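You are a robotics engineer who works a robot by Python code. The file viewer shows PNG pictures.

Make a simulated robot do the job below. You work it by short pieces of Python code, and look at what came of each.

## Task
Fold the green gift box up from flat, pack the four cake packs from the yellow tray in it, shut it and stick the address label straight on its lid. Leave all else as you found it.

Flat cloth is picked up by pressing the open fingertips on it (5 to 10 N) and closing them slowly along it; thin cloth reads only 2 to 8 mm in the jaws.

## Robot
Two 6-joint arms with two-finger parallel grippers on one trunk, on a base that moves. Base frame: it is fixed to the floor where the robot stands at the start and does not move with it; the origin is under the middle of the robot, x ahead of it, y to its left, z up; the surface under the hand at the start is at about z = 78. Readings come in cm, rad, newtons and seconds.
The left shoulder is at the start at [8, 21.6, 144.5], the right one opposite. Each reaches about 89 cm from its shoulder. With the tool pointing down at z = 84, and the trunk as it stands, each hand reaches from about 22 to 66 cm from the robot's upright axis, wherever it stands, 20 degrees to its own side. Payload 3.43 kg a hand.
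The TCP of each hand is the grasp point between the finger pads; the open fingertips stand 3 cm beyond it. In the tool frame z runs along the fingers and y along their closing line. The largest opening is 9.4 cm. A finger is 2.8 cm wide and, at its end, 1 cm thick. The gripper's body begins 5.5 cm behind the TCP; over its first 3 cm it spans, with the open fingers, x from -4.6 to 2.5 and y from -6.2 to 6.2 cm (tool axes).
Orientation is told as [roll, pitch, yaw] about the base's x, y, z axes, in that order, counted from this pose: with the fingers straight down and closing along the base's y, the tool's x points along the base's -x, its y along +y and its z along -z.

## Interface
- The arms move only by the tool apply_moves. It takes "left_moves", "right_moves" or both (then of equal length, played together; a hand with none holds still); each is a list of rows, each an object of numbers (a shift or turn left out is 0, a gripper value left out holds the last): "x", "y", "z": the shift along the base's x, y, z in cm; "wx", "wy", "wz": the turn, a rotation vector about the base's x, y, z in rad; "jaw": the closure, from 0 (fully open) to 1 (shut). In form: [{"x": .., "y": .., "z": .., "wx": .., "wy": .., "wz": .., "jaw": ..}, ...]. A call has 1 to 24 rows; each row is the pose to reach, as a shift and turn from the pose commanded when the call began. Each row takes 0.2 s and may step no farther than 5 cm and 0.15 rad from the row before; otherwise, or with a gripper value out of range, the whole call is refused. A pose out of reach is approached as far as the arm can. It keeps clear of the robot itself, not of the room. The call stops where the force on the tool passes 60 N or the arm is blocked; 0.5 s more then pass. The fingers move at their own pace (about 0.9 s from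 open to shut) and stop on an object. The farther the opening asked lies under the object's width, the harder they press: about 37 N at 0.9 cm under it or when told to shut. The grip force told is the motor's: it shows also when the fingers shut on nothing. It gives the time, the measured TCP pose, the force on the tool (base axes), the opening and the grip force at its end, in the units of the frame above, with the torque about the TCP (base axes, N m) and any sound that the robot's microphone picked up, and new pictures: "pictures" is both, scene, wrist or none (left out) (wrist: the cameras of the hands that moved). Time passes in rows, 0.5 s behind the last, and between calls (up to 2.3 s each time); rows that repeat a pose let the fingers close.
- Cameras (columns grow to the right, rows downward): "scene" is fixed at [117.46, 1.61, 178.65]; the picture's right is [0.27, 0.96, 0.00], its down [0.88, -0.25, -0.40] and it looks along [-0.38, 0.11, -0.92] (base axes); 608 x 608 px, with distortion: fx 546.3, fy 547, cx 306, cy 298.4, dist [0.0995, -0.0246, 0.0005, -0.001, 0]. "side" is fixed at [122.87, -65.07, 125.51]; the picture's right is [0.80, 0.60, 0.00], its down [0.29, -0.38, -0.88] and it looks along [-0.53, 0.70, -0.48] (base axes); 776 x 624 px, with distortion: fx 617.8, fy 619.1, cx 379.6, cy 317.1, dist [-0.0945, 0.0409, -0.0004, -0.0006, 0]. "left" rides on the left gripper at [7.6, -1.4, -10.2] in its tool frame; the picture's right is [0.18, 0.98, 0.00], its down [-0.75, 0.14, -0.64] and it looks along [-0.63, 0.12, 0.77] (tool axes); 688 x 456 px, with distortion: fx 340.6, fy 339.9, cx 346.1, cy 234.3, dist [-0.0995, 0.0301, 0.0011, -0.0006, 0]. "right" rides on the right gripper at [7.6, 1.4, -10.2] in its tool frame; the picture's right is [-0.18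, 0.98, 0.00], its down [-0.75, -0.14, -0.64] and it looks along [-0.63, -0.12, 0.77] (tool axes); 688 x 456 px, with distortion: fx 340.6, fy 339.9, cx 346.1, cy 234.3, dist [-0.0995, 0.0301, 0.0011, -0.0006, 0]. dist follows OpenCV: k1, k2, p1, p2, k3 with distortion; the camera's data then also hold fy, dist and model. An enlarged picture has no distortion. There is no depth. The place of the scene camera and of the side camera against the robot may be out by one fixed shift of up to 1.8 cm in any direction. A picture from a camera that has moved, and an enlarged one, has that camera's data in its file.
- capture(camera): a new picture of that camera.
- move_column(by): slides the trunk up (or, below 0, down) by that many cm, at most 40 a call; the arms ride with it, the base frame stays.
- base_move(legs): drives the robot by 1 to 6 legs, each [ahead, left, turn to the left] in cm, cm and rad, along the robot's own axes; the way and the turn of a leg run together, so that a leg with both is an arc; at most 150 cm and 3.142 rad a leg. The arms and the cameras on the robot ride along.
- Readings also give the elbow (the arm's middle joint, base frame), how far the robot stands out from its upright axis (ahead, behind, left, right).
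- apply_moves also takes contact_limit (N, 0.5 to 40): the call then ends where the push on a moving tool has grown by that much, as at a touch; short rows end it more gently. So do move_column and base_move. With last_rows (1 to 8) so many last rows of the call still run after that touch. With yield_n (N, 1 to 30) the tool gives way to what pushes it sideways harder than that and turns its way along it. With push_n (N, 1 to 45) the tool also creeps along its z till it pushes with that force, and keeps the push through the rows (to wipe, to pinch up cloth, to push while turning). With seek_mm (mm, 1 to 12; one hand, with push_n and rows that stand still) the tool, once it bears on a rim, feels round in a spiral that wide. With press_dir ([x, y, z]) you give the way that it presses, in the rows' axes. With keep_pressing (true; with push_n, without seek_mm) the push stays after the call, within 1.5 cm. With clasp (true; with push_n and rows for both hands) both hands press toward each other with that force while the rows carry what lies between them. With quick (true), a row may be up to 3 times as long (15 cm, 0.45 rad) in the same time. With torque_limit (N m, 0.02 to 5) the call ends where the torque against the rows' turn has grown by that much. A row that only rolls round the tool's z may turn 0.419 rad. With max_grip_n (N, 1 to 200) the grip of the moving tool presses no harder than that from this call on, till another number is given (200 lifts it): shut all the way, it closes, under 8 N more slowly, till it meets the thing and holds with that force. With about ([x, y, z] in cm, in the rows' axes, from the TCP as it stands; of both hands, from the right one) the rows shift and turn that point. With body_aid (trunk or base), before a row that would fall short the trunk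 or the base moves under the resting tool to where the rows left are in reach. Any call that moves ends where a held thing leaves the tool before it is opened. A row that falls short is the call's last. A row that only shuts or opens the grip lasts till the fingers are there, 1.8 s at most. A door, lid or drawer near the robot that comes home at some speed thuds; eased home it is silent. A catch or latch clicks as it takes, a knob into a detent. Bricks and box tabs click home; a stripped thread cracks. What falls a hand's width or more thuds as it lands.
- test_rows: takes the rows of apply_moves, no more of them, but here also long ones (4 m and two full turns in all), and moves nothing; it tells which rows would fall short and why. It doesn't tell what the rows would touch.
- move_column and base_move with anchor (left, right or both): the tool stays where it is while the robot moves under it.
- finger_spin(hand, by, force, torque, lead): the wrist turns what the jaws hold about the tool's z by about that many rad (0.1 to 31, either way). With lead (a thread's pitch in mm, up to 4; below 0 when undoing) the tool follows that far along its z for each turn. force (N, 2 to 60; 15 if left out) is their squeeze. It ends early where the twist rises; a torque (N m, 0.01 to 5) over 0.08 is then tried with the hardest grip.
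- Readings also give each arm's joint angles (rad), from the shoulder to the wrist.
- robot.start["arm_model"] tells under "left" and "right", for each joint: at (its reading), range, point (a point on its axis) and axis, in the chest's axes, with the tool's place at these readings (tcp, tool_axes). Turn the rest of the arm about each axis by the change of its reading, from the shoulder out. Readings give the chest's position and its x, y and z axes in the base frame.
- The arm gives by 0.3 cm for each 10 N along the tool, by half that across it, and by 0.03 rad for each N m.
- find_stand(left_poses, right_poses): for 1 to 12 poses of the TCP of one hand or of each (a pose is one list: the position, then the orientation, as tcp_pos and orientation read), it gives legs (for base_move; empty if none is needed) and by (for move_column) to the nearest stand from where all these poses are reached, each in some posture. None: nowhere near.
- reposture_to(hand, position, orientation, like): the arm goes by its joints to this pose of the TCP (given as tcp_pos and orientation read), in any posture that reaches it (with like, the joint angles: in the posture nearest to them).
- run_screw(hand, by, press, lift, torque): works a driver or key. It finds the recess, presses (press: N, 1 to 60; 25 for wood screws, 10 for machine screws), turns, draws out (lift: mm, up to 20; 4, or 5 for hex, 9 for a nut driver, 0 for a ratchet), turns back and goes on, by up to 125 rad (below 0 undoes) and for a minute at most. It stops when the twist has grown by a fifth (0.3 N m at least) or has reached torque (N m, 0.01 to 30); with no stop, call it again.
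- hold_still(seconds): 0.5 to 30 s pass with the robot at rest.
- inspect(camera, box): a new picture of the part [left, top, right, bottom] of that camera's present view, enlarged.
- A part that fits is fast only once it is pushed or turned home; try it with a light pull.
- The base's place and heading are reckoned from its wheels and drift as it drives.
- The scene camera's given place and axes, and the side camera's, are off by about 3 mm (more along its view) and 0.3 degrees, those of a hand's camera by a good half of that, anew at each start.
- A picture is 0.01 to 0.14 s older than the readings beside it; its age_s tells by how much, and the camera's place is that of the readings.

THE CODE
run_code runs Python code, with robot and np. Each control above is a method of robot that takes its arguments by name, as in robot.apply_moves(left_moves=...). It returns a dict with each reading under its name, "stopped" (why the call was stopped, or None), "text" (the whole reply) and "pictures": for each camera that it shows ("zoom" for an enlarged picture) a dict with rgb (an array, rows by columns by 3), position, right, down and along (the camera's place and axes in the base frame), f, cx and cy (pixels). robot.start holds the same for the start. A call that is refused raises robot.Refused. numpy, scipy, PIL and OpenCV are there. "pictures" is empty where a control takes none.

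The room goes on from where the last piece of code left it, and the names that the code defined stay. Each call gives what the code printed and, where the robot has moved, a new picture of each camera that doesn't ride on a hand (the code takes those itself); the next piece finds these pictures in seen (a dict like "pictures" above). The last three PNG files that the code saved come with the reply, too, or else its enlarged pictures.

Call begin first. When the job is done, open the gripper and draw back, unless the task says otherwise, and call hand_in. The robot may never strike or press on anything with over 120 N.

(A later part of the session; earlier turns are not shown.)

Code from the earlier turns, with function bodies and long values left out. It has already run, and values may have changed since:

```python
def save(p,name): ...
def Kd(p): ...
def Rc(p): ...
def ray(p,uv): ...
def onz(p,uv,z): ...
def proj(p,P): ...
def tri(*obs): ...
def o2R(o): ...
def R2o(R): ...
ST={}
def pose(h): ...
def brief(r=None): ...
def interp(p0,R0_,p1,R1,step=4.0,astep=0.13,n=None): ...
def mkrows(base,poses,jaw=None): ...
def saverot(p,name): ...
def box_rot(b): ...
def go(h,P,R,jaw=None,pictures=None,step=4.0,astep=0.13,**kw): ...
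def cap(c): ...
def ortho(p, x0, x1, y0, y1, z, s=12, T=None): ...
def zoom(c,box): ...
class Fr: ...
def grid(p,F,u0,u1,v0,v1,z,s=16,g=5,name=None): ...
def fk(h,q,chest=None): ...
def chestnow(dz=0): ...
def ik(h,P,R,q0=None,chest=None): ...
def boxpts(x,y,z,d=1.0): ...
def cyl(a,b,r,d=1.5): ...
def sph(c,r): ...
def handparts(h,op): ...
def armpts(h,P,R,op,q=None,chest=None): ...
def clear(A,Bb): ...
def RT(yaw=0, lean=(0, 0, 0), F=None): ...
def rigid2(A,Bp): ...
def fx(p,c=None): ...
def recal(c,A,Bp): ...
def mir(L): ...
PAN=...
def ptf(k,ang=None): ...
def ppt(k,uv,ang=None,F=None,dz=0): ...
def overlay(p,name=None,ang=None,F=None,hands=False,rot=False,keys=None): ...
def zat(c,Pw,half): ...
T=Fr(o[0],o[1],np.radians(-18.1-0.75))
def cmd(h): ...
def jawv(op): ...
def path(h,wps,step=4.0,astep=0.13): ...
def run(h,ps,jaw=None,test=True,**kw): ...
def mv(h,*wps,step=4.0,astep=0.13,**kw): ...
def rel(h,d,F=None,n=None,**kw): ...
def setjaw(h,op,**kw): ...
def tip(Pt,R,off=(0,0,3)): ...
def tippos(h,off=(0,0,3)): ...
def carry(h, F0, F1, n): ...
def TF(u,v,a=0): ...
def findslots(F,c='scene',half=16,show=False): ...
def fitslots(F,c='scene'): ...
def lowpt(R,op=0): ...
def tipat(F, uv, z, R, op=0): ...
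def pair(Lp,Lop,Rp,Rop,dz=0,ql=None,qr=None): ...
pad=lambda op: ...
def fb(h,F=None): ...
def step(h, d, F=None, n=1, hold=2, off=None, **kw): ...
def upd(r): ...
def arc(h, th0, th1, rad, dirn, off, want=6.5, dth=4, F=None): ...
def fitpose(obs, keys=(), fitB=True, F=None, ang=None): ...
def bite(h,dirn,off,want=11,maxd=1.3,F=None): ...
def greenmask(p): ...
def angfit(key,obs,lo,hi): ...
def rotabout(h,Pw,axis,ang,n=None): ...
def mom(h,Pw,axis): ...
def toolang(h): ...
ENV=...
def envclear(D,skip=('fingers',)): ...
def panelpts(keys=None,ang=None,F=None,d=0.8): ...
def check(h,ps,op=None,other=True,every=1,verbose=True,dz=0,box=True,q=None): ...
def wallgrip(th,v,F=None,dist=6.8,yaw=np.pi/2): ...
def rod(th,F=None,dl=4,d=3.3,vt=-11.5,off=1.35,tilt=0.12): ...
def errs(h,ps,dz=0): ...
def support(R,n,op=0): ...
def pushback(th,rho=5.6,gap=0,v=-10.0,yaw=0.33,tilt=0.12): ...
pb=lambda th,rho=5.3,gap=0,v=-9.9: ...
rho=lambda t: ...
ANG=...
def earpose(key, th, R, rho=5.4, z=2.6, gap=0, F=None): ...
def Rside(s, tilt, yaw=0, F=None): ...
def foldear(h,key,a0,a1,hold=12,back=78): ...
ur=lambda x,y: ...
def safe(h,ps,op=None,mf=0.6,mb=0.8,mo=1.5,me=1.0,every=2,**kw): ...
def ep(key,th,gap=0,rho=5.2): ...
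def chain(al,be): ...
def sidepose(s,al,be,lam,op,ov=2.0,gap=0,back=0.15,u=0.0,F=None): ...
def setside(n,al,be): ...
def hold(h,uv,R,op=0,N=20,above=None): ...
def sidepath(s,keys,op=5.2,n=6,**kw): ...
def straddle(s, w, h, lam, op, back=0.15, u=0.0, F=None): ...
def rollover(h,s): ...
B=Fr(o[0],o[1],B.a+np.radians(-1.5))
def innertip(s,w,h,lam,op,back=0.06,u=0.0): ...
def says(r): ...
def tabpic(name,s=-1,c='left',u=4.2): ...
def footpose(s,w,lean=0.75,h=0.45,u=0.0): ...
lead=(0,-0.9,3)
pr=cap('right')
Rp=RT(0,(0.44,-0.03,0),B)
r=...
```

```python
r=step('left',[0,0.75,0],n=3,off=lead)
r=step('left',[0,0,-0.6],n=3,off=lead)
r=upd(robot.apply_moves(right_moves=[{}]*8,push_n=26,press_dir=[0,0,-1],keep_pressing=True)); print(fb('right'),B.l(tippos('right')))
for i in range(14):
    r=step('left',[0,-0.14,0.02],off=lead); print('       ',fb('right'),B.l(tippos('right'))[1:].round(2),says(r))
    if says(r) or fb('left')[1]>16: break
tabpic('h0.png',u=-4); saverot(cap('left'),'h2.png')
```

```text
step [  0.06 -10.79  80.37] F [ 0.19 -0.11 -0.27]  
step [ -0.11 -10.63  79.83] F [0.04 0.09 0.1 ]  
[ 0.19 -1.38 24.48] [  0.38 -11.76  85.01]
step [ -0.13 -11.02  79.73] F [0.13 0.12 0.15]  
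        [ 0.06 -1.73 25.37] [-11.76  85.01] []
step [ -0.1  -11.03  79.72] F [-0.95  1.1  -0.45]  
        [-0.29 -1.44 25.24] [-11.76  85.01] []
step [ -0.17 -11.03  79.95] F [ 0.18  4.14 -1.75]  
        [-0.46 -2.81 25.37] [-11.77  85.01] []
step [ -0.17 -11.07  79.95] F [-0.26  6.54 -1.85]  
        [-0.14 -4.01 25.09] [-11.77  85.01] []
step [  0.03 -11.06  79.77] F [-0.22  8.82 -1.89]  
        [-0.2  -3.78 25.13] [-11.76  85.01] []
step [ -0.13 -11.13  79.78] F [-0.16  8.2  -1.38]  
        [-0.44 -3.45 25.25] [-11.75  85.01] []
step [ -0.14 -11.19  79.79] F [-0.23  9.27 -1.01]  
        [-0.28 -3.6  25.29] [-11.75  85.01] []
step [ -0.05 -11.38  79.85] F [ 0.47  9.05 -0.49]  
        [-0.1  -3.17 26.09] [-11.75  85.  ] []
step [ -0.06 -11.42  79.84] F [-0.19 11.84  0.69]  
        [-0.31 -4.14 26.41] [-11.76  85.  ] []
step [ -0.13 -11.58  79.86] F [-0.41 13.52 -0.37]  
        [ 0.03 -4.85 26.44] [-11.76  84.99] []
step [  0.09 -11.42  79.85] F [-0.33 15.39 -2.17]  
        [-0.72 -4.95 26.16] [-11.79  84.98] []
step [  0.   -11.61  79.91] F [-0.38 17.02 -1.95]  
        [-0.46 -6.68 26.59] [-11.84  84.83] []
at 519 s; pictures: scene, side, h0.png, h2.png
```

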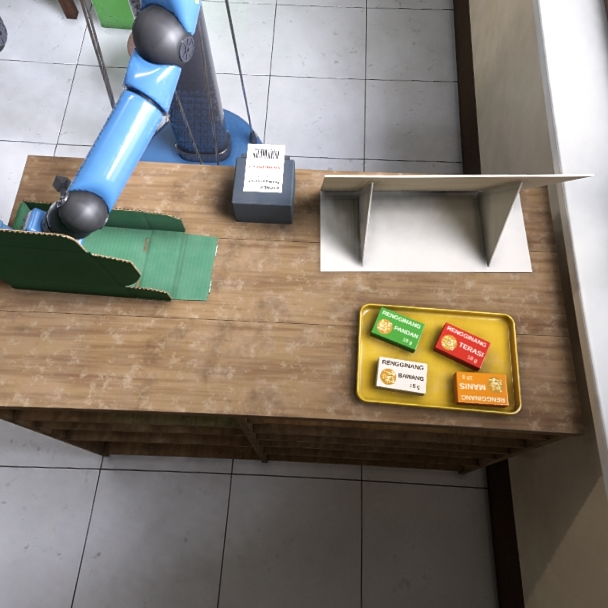

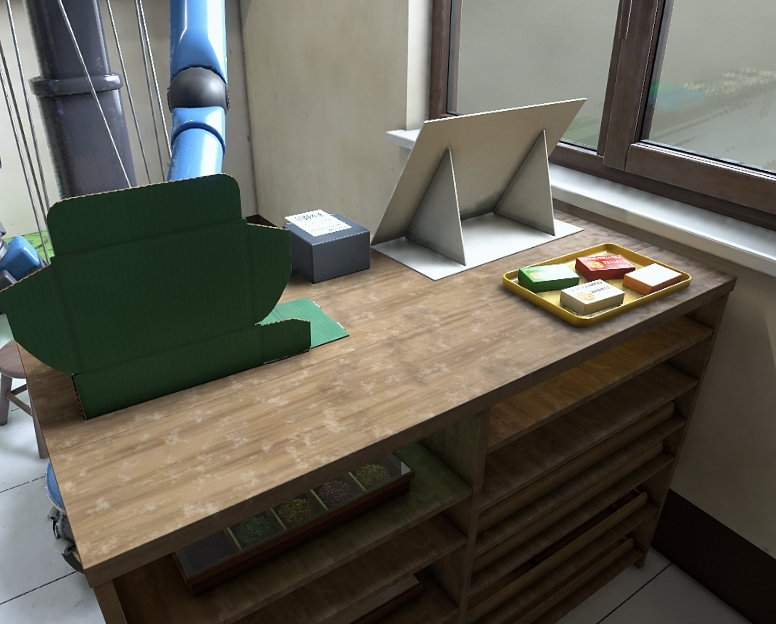

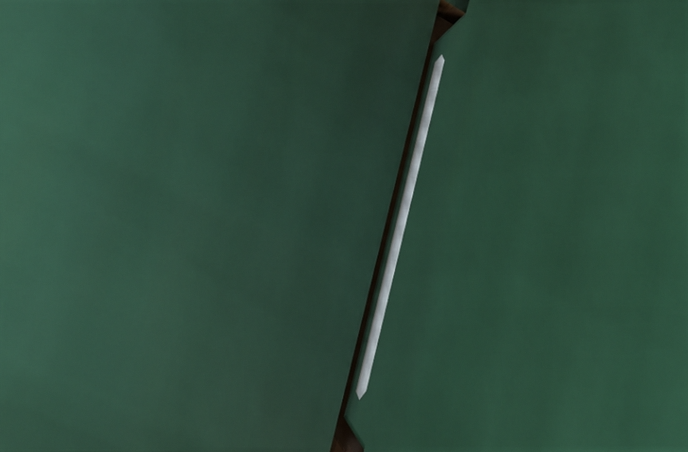

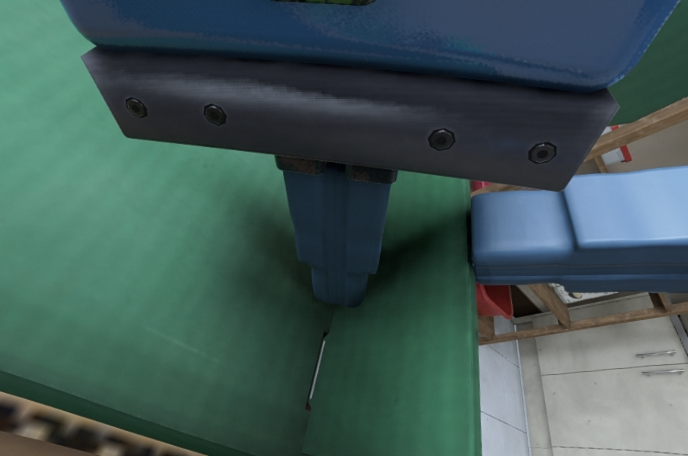

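```python
for i in range(8):
    r=step('left',[0,0.15,0],off=lead)
    if fb('left')[1]<5: break
tabpic('h0.png',u=-4)
Pt=tippos('right'); ax=B.R[:,0]
for a in(0.15,0.15,0.12):
    rows=[dict(wx=-ax[0]*a*k/5,wy=-ax[1]*a*k/5) for k in(1,2,3,4,5,5,5)]
    r=upd(robot.apply_moves(right_moves=rows,about=list(tippos('right')-pose('right')[0]),push_n=26,press_dir=[0,0,-1],keep_pressing=True)); print(fb('right'),B.l(tippos('right')),fb('left'),says(r))
tabpic('h1.png',u=-4); saverot(cap('left'),'h2.png')
```

```text
step [ -0.   -11.59  79.9 ] F [-0.22 15.33 -2.84]  
step [  0.01 -11.56  79.9 ] F [ 1.51 12.9  -3.61]  
step [ -0.09 -11.57  79.97] F [ 1.95  9.17 -4.18]  
step [ -0.1  -11.54  79.96] F [ 1.67  6.25 -4.19]  
step [  0.02 -11.53  79.99] F [ 1.75  4.24 -3.92]  
[-0.97 -4.5  26.29] [  0.38 -11.9   84.77] [ 0.74  4.93 -3.1 ] []
[-1.24 -6.41 25.52] [  0.4  -11.84  84.81] [ 1.17  5.27 -3.56] ['heard: click, click']
[-0.57 -7.01 26.31] [  0.37 -11.92  84.74] [ 1.5   4.67 -4.12] []
at 528 s; pictures: scene, side, h0.png, h1.png, h2.png
```

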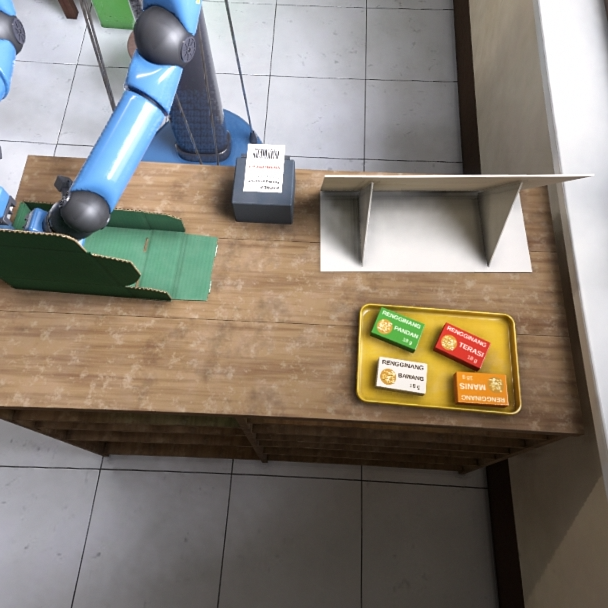

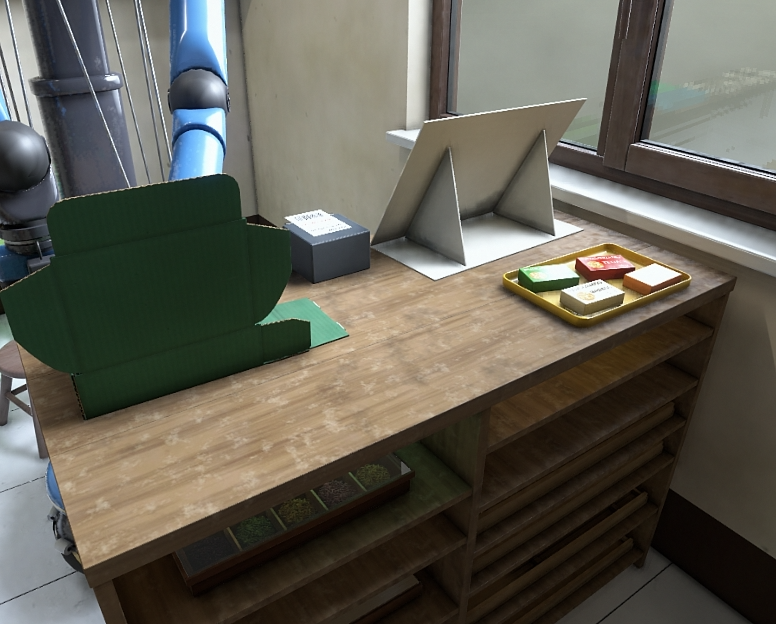

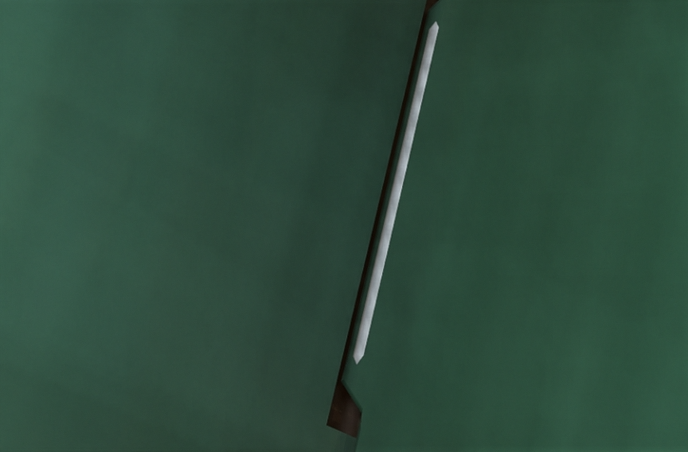

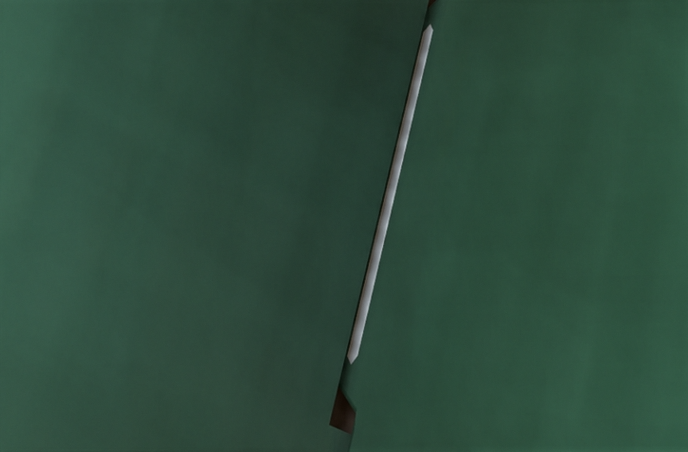

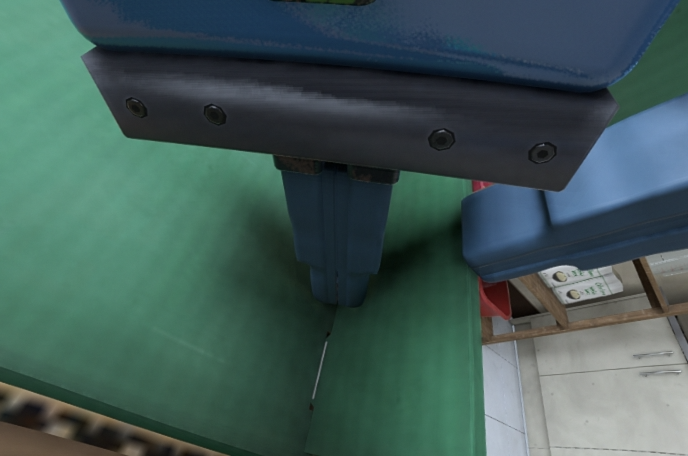

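```python
r=step('left',[0,2.0,0.2],n=4,off=lead)
ax=B.R[:,0]; rows=[dict(wx=-ax[0]*0.06*k/3,wy=-ax[1]*0.06*k/3) for k in(1,2,3,3,3,3,3,3)]
r=upd(robot.apply_moves(right_moves=rows,about=list(tippos('right')-pose('right')[0]),push_n=32,press_dir=[0,0,-1],keep_pressing=True)); print(fb('right'),B.l(tippos('right')),says(r))
r=upd(robot.hold_still(seconds=12)); print(fb('right'),B.l(tippos('right')),says(r)); tabpic('h0.png',u=-4)
r=step('right',[0,0,3],n=6); print(says(r))
r=upd(robot.hold_still(seconds=3)); print(says(r)); tabpic('h1.png',u=-4)
setside('R',90,180)
P,R=cmd('left'); r=safe('left',path('left',[(P+B.R@np.array([0,6,4]),R),(B.w([-3,3,91]),RT(0,(-0.1,-0.1,0),B))]),op=9.4 if False else 0,mf=0.4)
r=setjaw('left',9.4); pl=cap('left'); overlay(pl,'h2.png',rot=True)
```

```text
step [ 0.09 -9.7  80.23] F [ 0.2  -0.08 -0.26]  
[-0.42 -4.71 31.56] [  0.33 -11.77  84.87] []
[-0.47 -4.63 30.84] [  0.33 -11.74  84.87] []
step [  0.26 -11.71  86.29] F [-0.22 -0.12  0.01]  
[]
[]
left n=8 ik 0.0 | other (4.0, 'body', 'body', 0) | env (5.7, 'body', 'table', 0) | box (3.3, 'body', 'lid', 0) | fingers (2.7, 'f', 'base', 0) | q [-0.5   0.42  0.    1.52  0.05 -1.81  0.48]
at 552 s; pictures: scene, side, h0.png, h1.png, h2.png
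```

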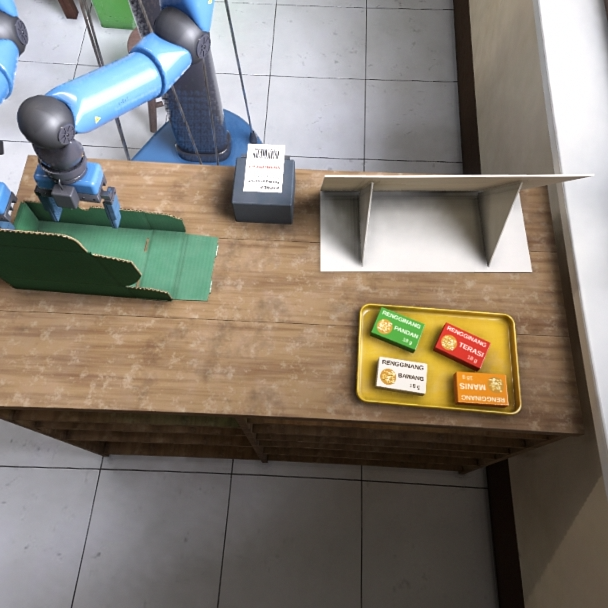

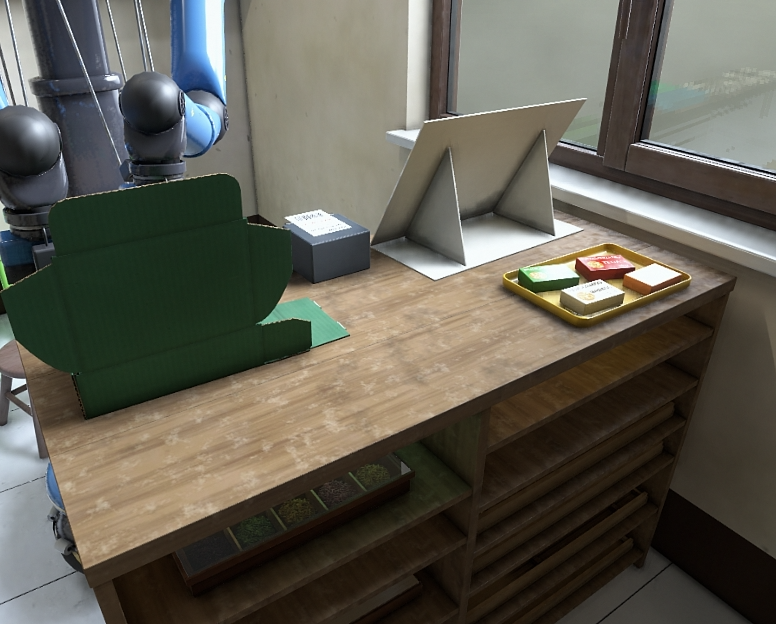

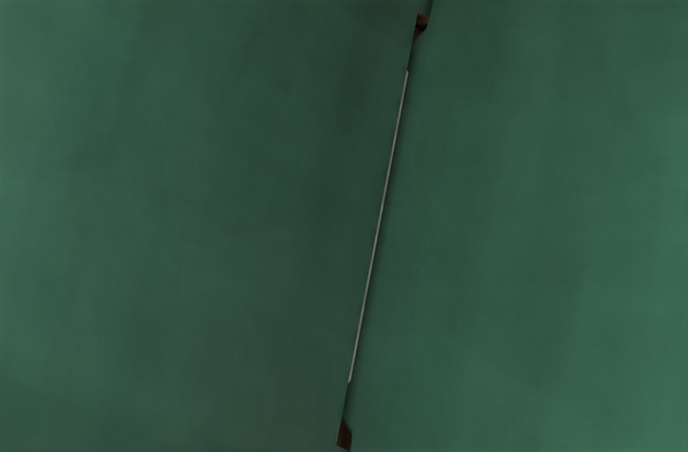

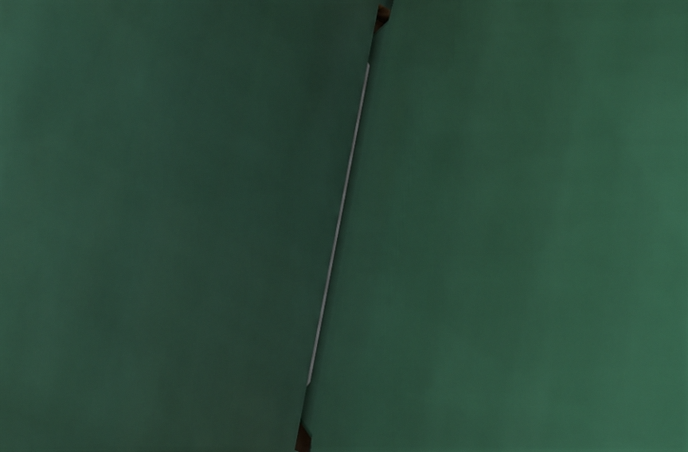

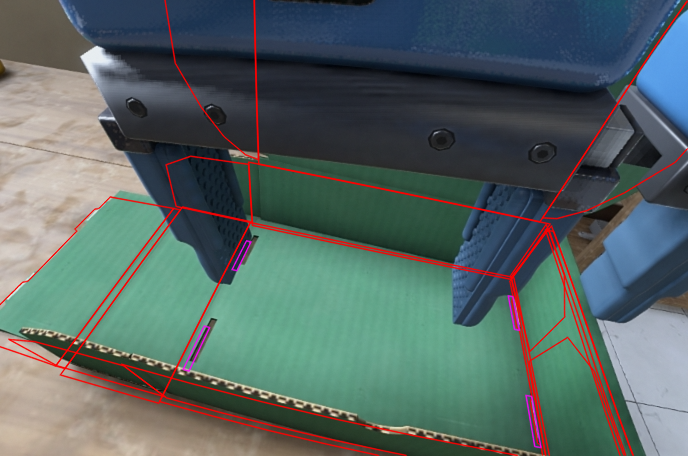

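```python
r=safe('left',path('left',[(B.w([-6,11,92]),RT(0,(0.0,-0.08,0),B))]),op=9.4)
r=safe('right',path('right',[(B.w([-5,-9,92]),RT(0,(0.0,-0.08,0),B))]),op=9.4,mf=0.5)
pl=cap('left'); pr=cap('right')
grid(pl,B,-10,10,0,27,78.3,36,g=2,name='g0.png'); grid(pr,B,-10,10,-16,14,78.3,33,g=2,name='g1.png');
```

```text
left n=3 ik 0.0 | other (5.9, 'body', 'body', 0) | env (10.5, 'elbow', 'printer', 2) | box (9.0, 'body', 'lid', 0) | fingers (4.3, 'f', 'front', 0) | q [-0.41  0.3   0.    1.74 -0.03 -1.97  0.36]
right n=2 ik 0.0 | other (7.8, 'body', 'body', 1) | env (17.9, 'body', 'table', 0) | box (6.9, 'body', 'dustR', 0) | fingers (4.4, 'f', 'outR', 0) | q [-0.13  0.23  0.    1.85 -0.01 -1.99  0.16]
at 554 s; pictures: scene, side, g0.png, g1.png
```

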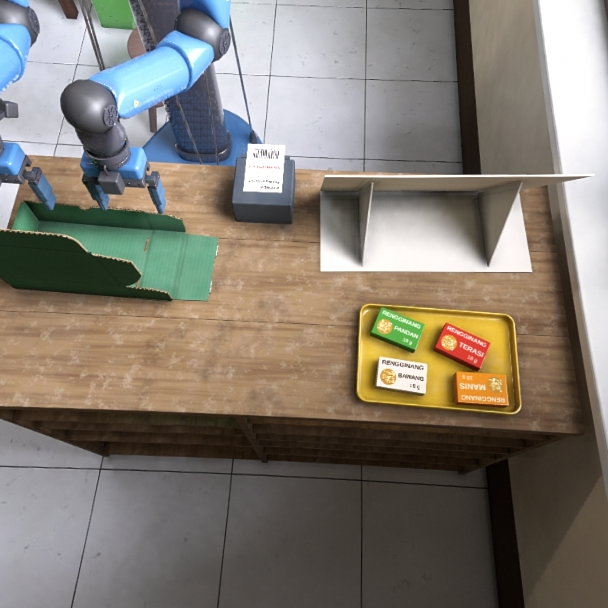

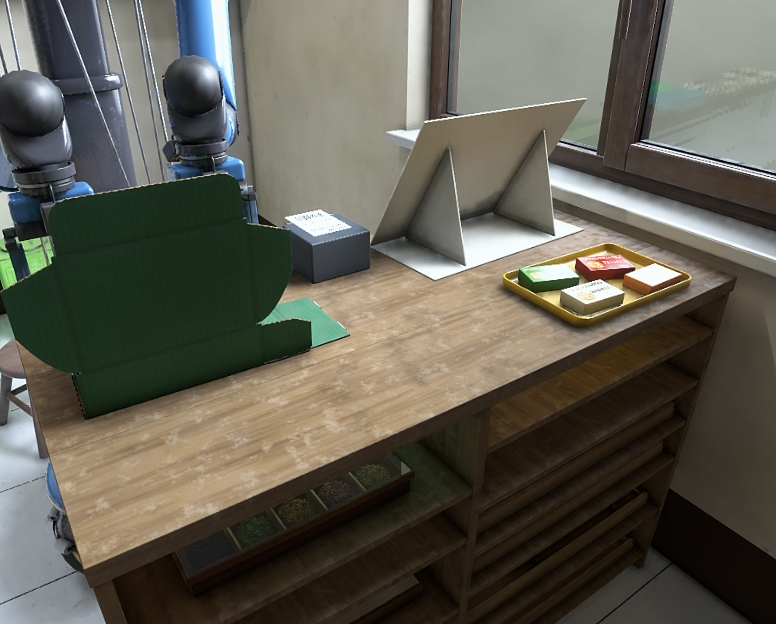

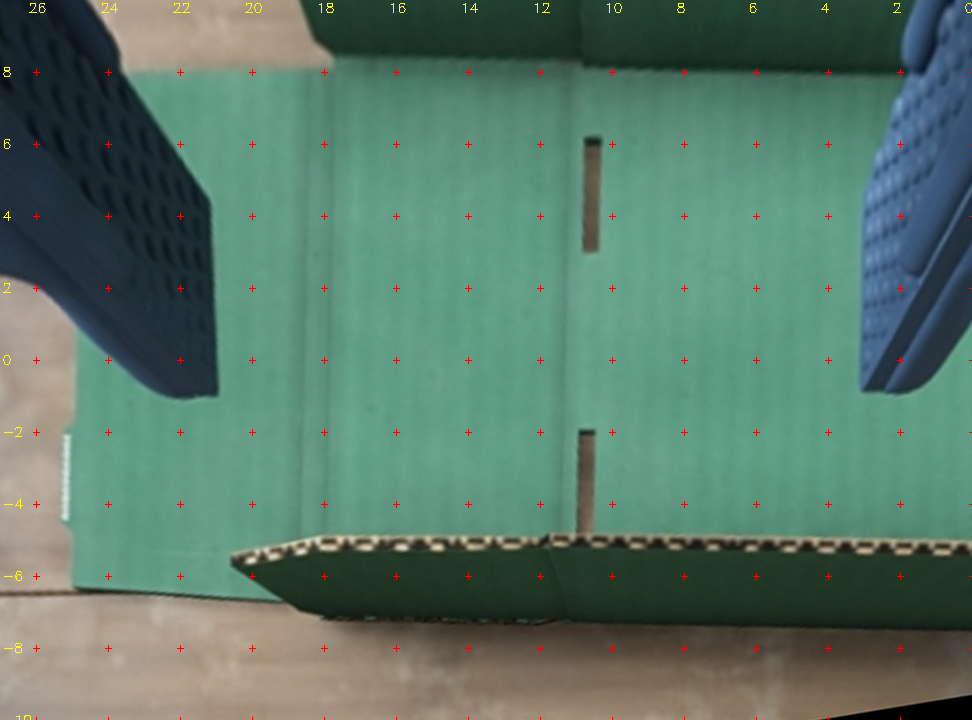

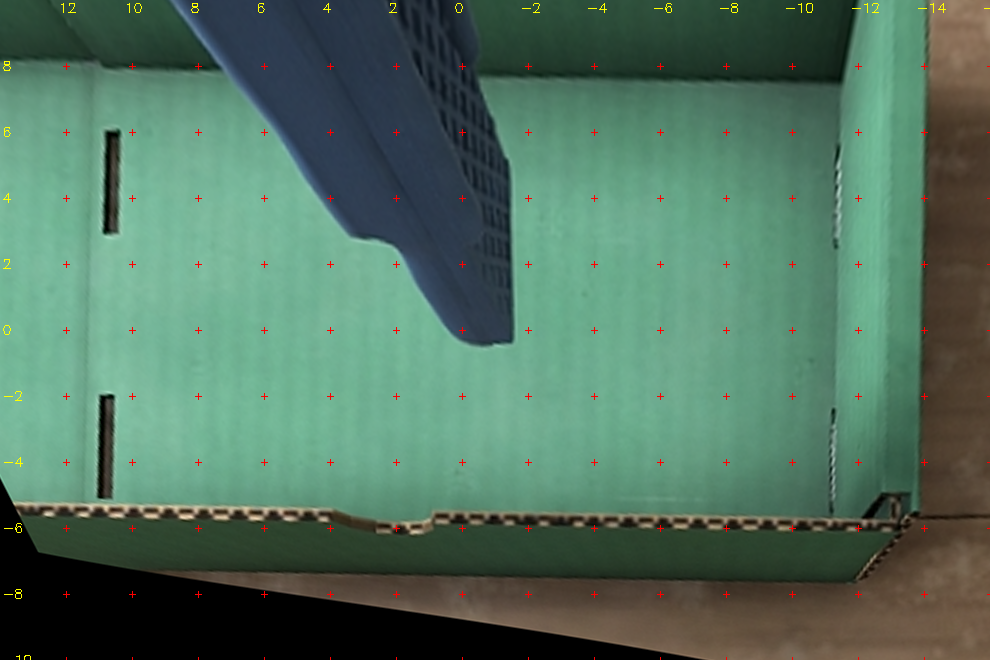

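```python
o=B.w([0.25,-0.47,0]); B=Fr(o[0],o[1],B.a+np.radians(-1.3)); print(T.l(B.o),np.degrees(B.a-T.a)); ANG.update(front=87,back=86,feR=90,beR=90)
Rh=RT(0,(0.15,-0.1,0),B)
hold('right',(0,-3.5),Rh,N=15)
for k,th in(('feL',118),('beL',0),('beL',60),('beL',118)):
    ANG[k]=th; check('left',[ep(k,th)],op=0); ANG[k]=90 if k=='feL' else 0
ANG['feL']=0
P1,R1=ep('feL',0,gap=1.0)
r=safe('left',path('left',[(P1+B.R@np.array([-0.5,1,7]),R1)],step=3),op=0); r=safe('left',path('left',[(P1,R1)],step=3),op=0)
r=foldear('left','feL',0,117)
```

```text
[61.79 -8.13  0.  ] -2.7999999999999976
right n=6 ik 0.0 | other (5.0, 'body', 'body', 2) | env (8.6, 'body', 'table', 5) | box (2.2, 'body', 'topR', 5) | fingers (0.9, 'f', 'base', 5) | q [-0.15  0.29  0.    1.43  0.13 -1.59  0.22]
hold [-0.87 -4.56 78.18] [-2.21 -1.07 13.  ]
left n=1 ik 0.0 | other (7.7, 'body', 'body', 0) | env (9.0, 'body', 'table', 0) | box (4.5, 'body', 'feL', 0) | fingers (0.3, 'f', 'feL', 0) | q [-0.26  0.27  0.    1.48  0.26 -1.54  0.23]
left n=1 ik 3.8 | other (17.8, 'fingers', 'body', 0) | env (4.4, 'body', 'table', 0) | box (4.3, 'cam', 'dustL', 0) | fingers (0.0, 'f', 'beL', 0) | q [ 0.09  0.88  0.    0.22  0.92 -1.36  1.05]
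left n=1 ik 0.0 | other (15.3, 'fingers', 'body', 0) | env (4.4, 'body', 'table', 0) | box (3.5, 'cam', 'dustL', 0) | fingers (0.3, 'f', 'beL', 0) | q [ 0.09  0.6   0.    0.65  0.98 -1.45  1.27]
left n=1 ik 0.0 | other (10.6, 'fingers', 'body', 0) | env (4.2, 'fore', 'printer', 0) | box (2.9, 'body', 'dustL', 0) | fingers (0.4, 'f', 'beL', 0) | q [-0.01  0.38  0.    1.02  0.99 -1.31  1.55]
left n=3 ik 0.0 | other (10.8, 'body', 'body', 0) | env (6.9, 'body', 'printer', 2) | box (12.6, 'body', 'front', 0) | fingers (4.2, 'f', 'front', 0) | q [-0.11  0.07  0.    1.97  0.3  -1.86  0.17]
left n=3 ik 0.0 | other (15.0, 'body', 'body', 2) | env (3.3, 'body', 'printer', 2) | box (5.7, 'body', 'feL', 2) | fingers (1.0, 'f', 'feL', 2) | q [-0.14  0.04  0.    1.78  0.29 -1.64  0.13]
[-0.42  0.55 -0.46] None
[-0.41  0.83 -0.22] None
[0.61 0.39 0.45]
[-0.01 -0.06 -0.04]
at 584 s; pictures: scene, side, h0.png, h1.png
```

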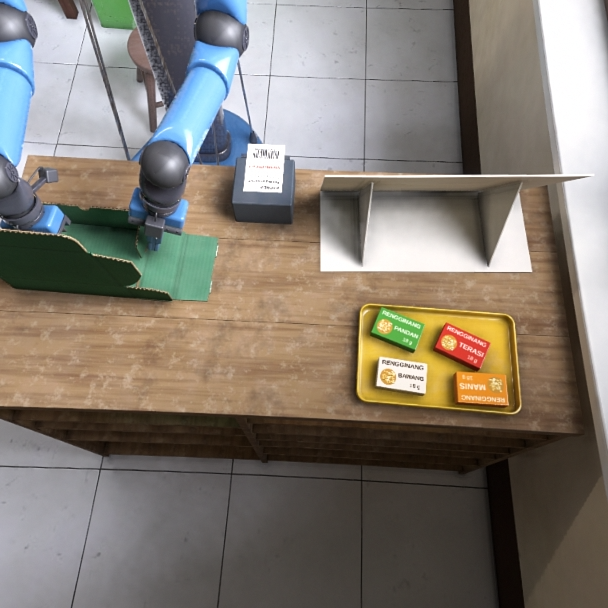

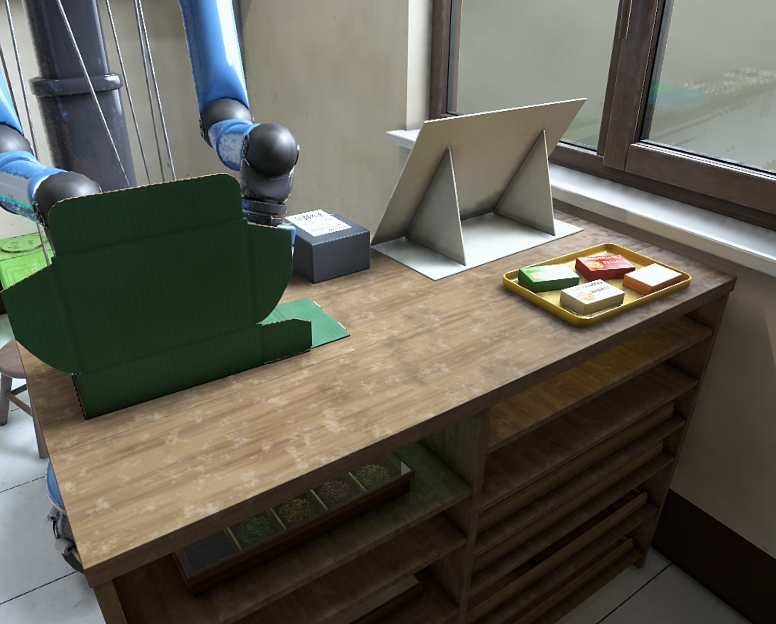

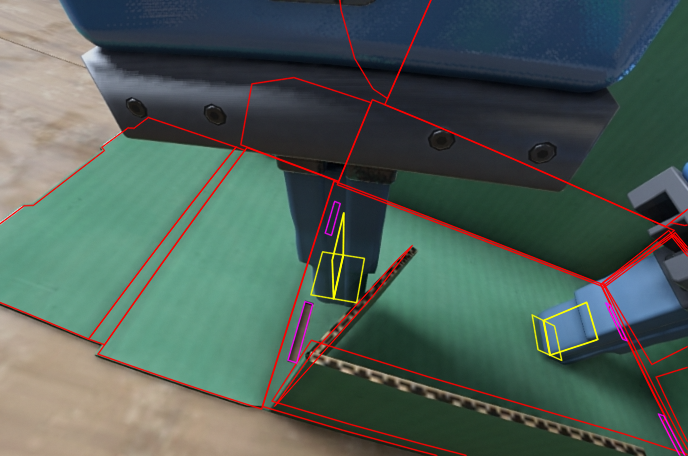

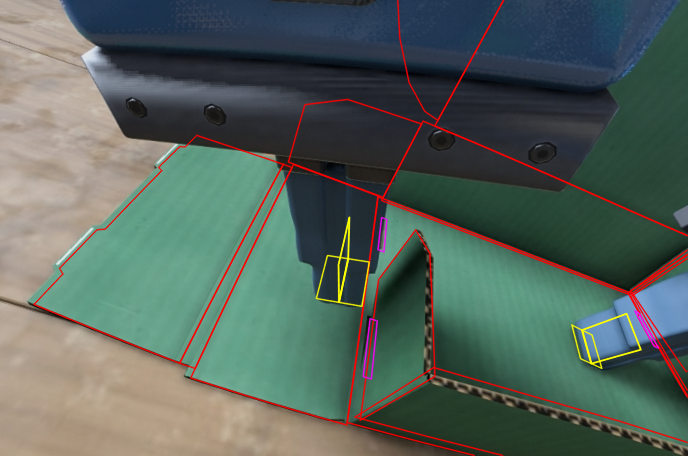

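```python
names=[n for n,v in list(globals().items()) if callable(v) and getattr(v,'__module__',None) in (None,'__main__',globals().get('__name__')) and not n.startswith('_')]
print(ENV)
brief()
p=zat('scene',B.w([0,3,82]),28); overlay(p,'a.png',hands=True)
p=zat('side',B.w([0,3,84]),26); overlay(p,'b.png',hands=True)
```

```text
{'table': ((37.6, 92.4), (-24.3, 86), (0, 78)), 'printer': ((33, 51.8), (20.3, 32.8), (78, 87.6)), 'tray': ((69, 92), (42, 77), (78, 82)), 'board0': ((43.0, 63), (38.5, 81), (78, 81)), 'board1': ((44.8, 63), (38.5, 81), (81, 84)), 'board2': ((46.6, 63), (38.5, 81), (84, 87)), 'board3': ((48.4, 63), (38.5, 81), (87, 90)), 'board4': ((50.2, 63), (38.5, 81), (90, 93)), 'board5': ((52.0, 63), (38.5, 81), (93, 96)), 'board6': ((53.8, 63), (38.5, 81), (96, 99)), 'board7': ((55.6, 63), (38.5, 81), (99, 102)), 'board8': ((57.4, 63), (38.5, 81), (102, 105))}
t=583.8 stop=None
 left: p=[58.98, -12.42, 83.75] o=[-0.301, -0.145, -0.359] F=[-0.03, -0.05, -0.04] M=[0.02, 0.02, 0.02] open=0.0 g=29.4
 right: p=[55.05, -30.82, 81.4] o=[0.148, -0.097, -0.385] F=[-2.48, -0.32, 13.87] M=[0.05, 0.21, 0.03] open=0.02 g=28.6
at 584 s; pictures: a.png, b.png
```

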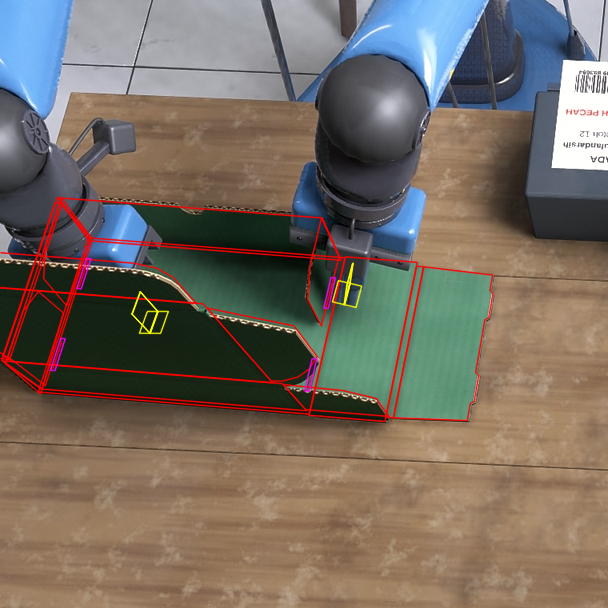

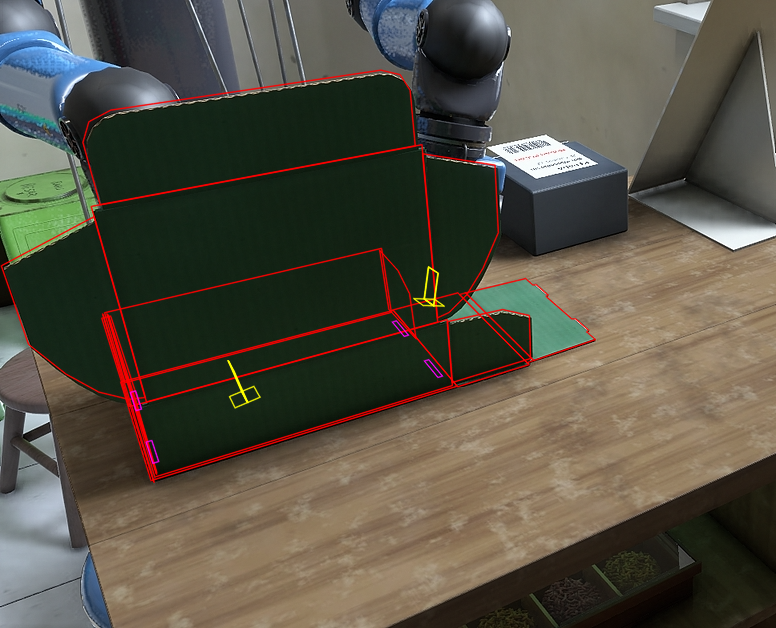

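```python
def plan_ear(tilt0,tilt1,y0,y1,dz,rho=5.2,verbose=False):
    res=[];q=None
    O=armpts('right',*pose('right'),0,ST['right_joint angles'])
    for th in (0,20,45,70,95,118):
        R=Rside(1,np.interp(th,[0,118],(tilt0,tilt1)),np.interp(th,[0,118],(y0,y1)))
        P,R=earpose('beL',th,R,rho=rho)
        q,e=ik('left',P,R,q,chestnow(dz))
        A=armpts('left',P,R,0,q,chestnow(dz))
        a=dict(ANG);a['beL']=th
        BP=panelpts([k for k in PAN if k!='beL'],a)
        res.append((round(e,1),clear(A,O)[0],envclear(A)[0],clear(A,BP)[0]))
    return res,q
for t0,t1,y0,y1,dz in [(0.6,0.6,-0.1,0.25,0),(0.6,0.6,-0.1,0.25,-4),(0.6,0.6,0.15,0.25,0),(0.8,0.7,-0.1,0.25,0),(0.8,0.7,0.1,0.25,0),(0.7,0.7,0.2,0.3,0),(0.7,0.7,0.0,0.3,-3),(0.6,0.6,0.3,0.3,0)]:
    r,q=plan_ear(t0,t1,y0,y1,dz); print((t0,t1,y0,y1,dz),r,q)
```

```text
(0.6, 0.6, -0.1, 0.25, 0) [(3.8, 17.8, 4.4, 1.7), (2.1, 17.4, 4.4, 1.7), (0.0, 16.3, 4.4, 1.7), (1.7, 14.5, 4.4, 1.7), (3.1, 12.3, 4.4, 1.7), (3.8, 10.5, 4.4, 1.2)] [ 0.01  0.85  0.    0.03  1.17 -1.21  1.05]
(0.6, 0.6, -0.1, 0.25, -4) [(2.3, 17.8, 4.4, 1.7), (0.6, 17.4, 4.4, 1.7), (1.4, 16.3, 4.4, 1.7), (3.4, 14.5, 4.4, 1.7), (4.8, 12.3, 4.4, 1.7), (5.6, 10.5, 4.4, 1.2)] [ 0.02  0.91  0.    0.03  1.15 -1.3   1.1 ]
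(0.6, 0.6, 0.15, 0.25, 0) [(1.0, 17.7, 4.4, 1.7), (0.0, 17.2, 4.4, 1.7), (1.5, 16.2, 4.4, 1.7), (2.8, 14.5, 4.4, 1.7), (3.6, 12.3, 4.4, 1.7), (3.8, 10.5, 4.4, 1.2)] [ 0.01  0.85  0.    0.03  1.17 -1.21  1.05]
(0.8, 0.7, -0.1, 0.25, 0) [(2.1, 17.7, 6.5, 1.3), (0.6, 17.3, 6.3, 1.6), (1.1, 16.2, 6.1, 1.5), (2.8, 14.5, 5.9, 1.8), (4.0, 12.3, 5.7, 1.7), (4.6, 10.6, 5.5, 1.2)] [-0.01  0.88  0.    0.03  1.07 -1.19  1.14]
(0.8, 0.7, 0.1, 0.25, 0) [(0.1, 17.6, 6.5, 1.4), (0.9, 17.2, 6.3, 1.8), (2.4, 16.2, 6.1, 1.8), (3.7, 14.5, 5.9, 1.8), (4.4, 12.3, 5.7, 1.7), (4.6, 10.6, 5.5, 1.2)] [-0.01  0.88  0.    0.03  1.07 -1.19  1.14]
(0.7, 0.7, 0.2, 0.3, 0) [(0.0, 17.6, 5.5, 1.8), (0.0, 17.1, 5.5, 1.7), (0.0, 16.1, 5.5, 1.7), (0.0, 14.5, 5.5, 1.7), (0.0, 12.3, 5.4, 1.7), (0.0, 10.5, 5.4, 1.1)] [-0.05  0.35  0.    1.14  0.87 -1.3   1.7 ]
(0.7, 0.7, 0.0, 0.3, -3) [(0.7, 17.7, 5.5, 1.7), (0.7, 17.3, 5.5, 1.7), (2.7, 16.2, 5.5, 1.7), (4.5, 14.5, 5.5, 1.7), (5.8, 12.3, 5.5, 1.7), (6.4, 10.5, 5.5, 1.1)] [-0.01  0.92  0.    0.03  1.06 -1.24  1.19]
(0.6, 0.6, 0.3, 0.3, 0) [(0.0, 17.6, 4.4, 1.7), (0.0, 17.1, 4.4, 1.7), (0.0, 16.1, 4.4, 1.7), (0.0, 14.4, 4.2, 1.7), (0.0, 12.3, 4.0, 1.7), (0.0, 10.5, 4.0, 1.1)] [-0.02  0.35  0.    1.08  0.99 -1.28  1.6 ]
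at 584 s; pictures: none, as the robot has not moved
```

```python
_ep=ep
def ep(key,th,gap=0,rho=5.2):
    if key=='beL': return earpose(key,th,Rside(1,0.7,np.interp(th,[0,118],(0.22,0.3))),gap=gap,rho=rho)
    return _ep(key,th,gap,rho)
P0,Rz=cmd('left'); Pg,Rg=ep('beL',0,gap=1.6)
print(B.l(tippos('left')),B.l(Pg+Rg@[0,0,3]))
w1=(P0+B.R@[0,2.5,0.5],Rz); w2=(P0+B.R@[1,6,6],Rz)
w3=(tip(B.w([3,22,86]),Rg),Rg)
w4=(tip(B.w([8.5,22.5,83]),Rg),Rg)
w5=(tip(B.w([10.6,21.5,81.3]),Rg),Rg)
ps=path('left',[w1,w2,w3,w4,w5,(Pg,Rg)],step=2.5,astep=0.12)
print(check('left',ps,op=0)); print(errs('left',ps))
print(robot.test_rows(left_moves=mkrows(cmd('left'),ps[:24]))['text'])
```

```text
[-2.7  13.66 80.91] [10.33 16.7  80.75]
left n=28 ik 0.94 | other (12.3, 'body', 'body', 0) | env (2.3, 'wrist', 'board7', 20) | box (2.7, 'cam', 'dustL', 27) | fingers (0.7, 'f', 'beL', 27) | q [ 0.08  0.87  0.    0.22  0.95 -1.19  1.24]
(0.9350554519791178, (12.3, 'body', 'body', 0), (2.3, 'wrist', 'board7', 20), (2.7, 'cam', 'dustL', 27), (0.7, 'f', 'beL', 27))
[0.0, 0.0, 0.0, 0.0, 0.0, 0.0, 0.0, 0.0, 0.0, 0.0, 0.0, 0.0, 0.0, 0.0, 0.0, 0.0, 0.0, 0.0, 0.0, 0.0, 0.0, 0.0, 0.0, 0.0, 0.0, 0.9, 0.7, 0.5]
every row is in reach
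at 584 s; pictures: scene, side
```

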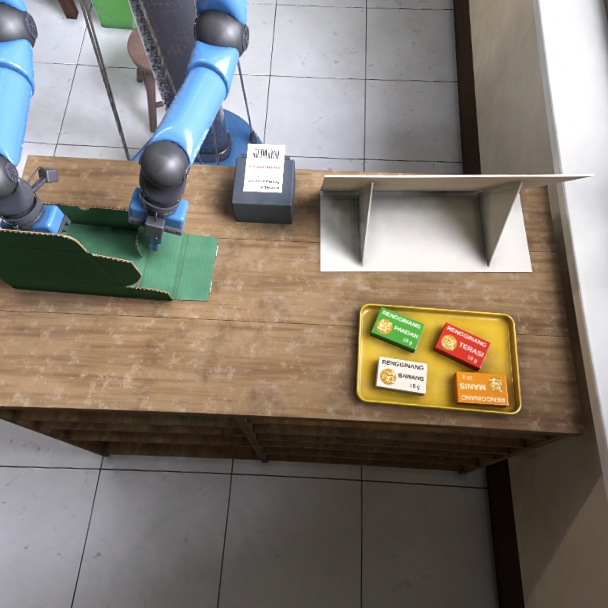

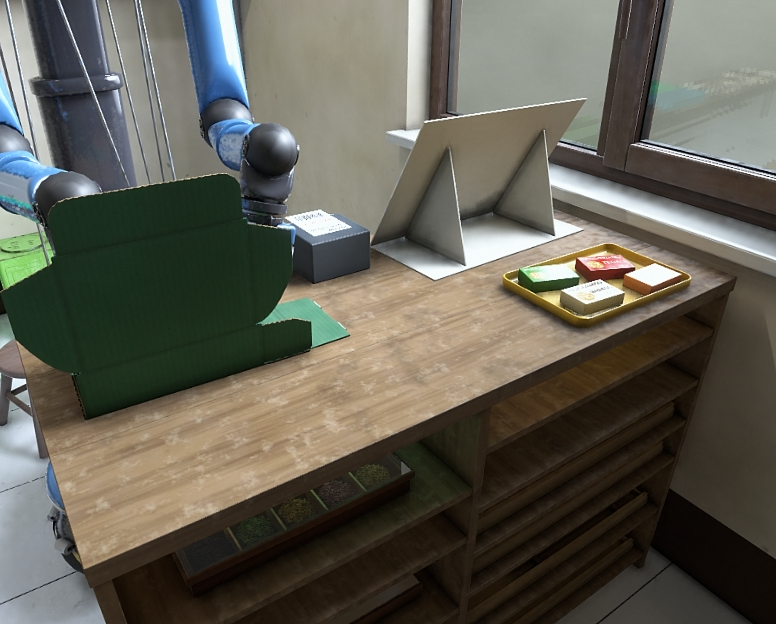

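```python
def ep(key,th,gap=0,rho=5.4):
    if key=='beL': return earpose(key,th,Rside(1,0.72,np.interp(th,[0,118],(0.27,0.3))),gap=gap,rho=rho)
    return _ep(key,th,gap,rho)
P0,Rz=cmd('left'); Pg,Rg=ep('beL',0,gap=1.1)
print(B.l(Pg+Rg@[0,0,3]))
w1=(P0+B.R@[0,2.5,0.5],Rz); w2=(P0+B.R@[1,4,3],Rz)
w3=(tip(B.w([2,19.5,82.5]),Rg),Rg)
w35=(tip(B.w([5,20.4,81.5]),Rg),Rg)
w4=(tip(B.w([9.8,20.4,81.5]),Rg),Rg)
ps=path('left',[w1,w2,w3,w35,w4,(Pg,Rg)],step=2,astep=0.12)
print(errs('left',ps))
r=safe('left',ps+[ps[-1]]*2,op=0,mf=0.1,me=2.5,contact_limit=5); print(r['stopped'],fb('left'),fb('right'))
overlay(cap('left'),'a.png',rot=True,hands=True)
p=zat('side',B.w([5,16,83]),12); overlay(p,'b.png',hands=True)
```

```text
[ 9.86 16.9  80.75]
[0.0, 0.0, 0.0, 0.0, 0.0, 0.0, 0.0, 0.0, 0.0, 0.0, 0.0, 0.0, 0.0, 0.0, 0.0, 0.0, 0.0, 0.0, 0.0, 0.0, 0.0, 0.0, 0.0, 0.0, 0.0, 0.0, 0.0, 0.0]
left n=30 ik 0.0 | other (12.3, 'body', 'body', 0) | env (4.6, 'wrist', 'board6', 22) | box (2.5, 'cam', 'dustL', 28) | fingers (0.2, 'f', 'beL', 28) | q [ 0.08  0.74  0.    0.48  0.91 -1.24  1.39]
None [0.77 3.13 1.68] [-2.27 -2.66 14.03]
at 595 s; pictures: scene, side, a.png, b.png
```

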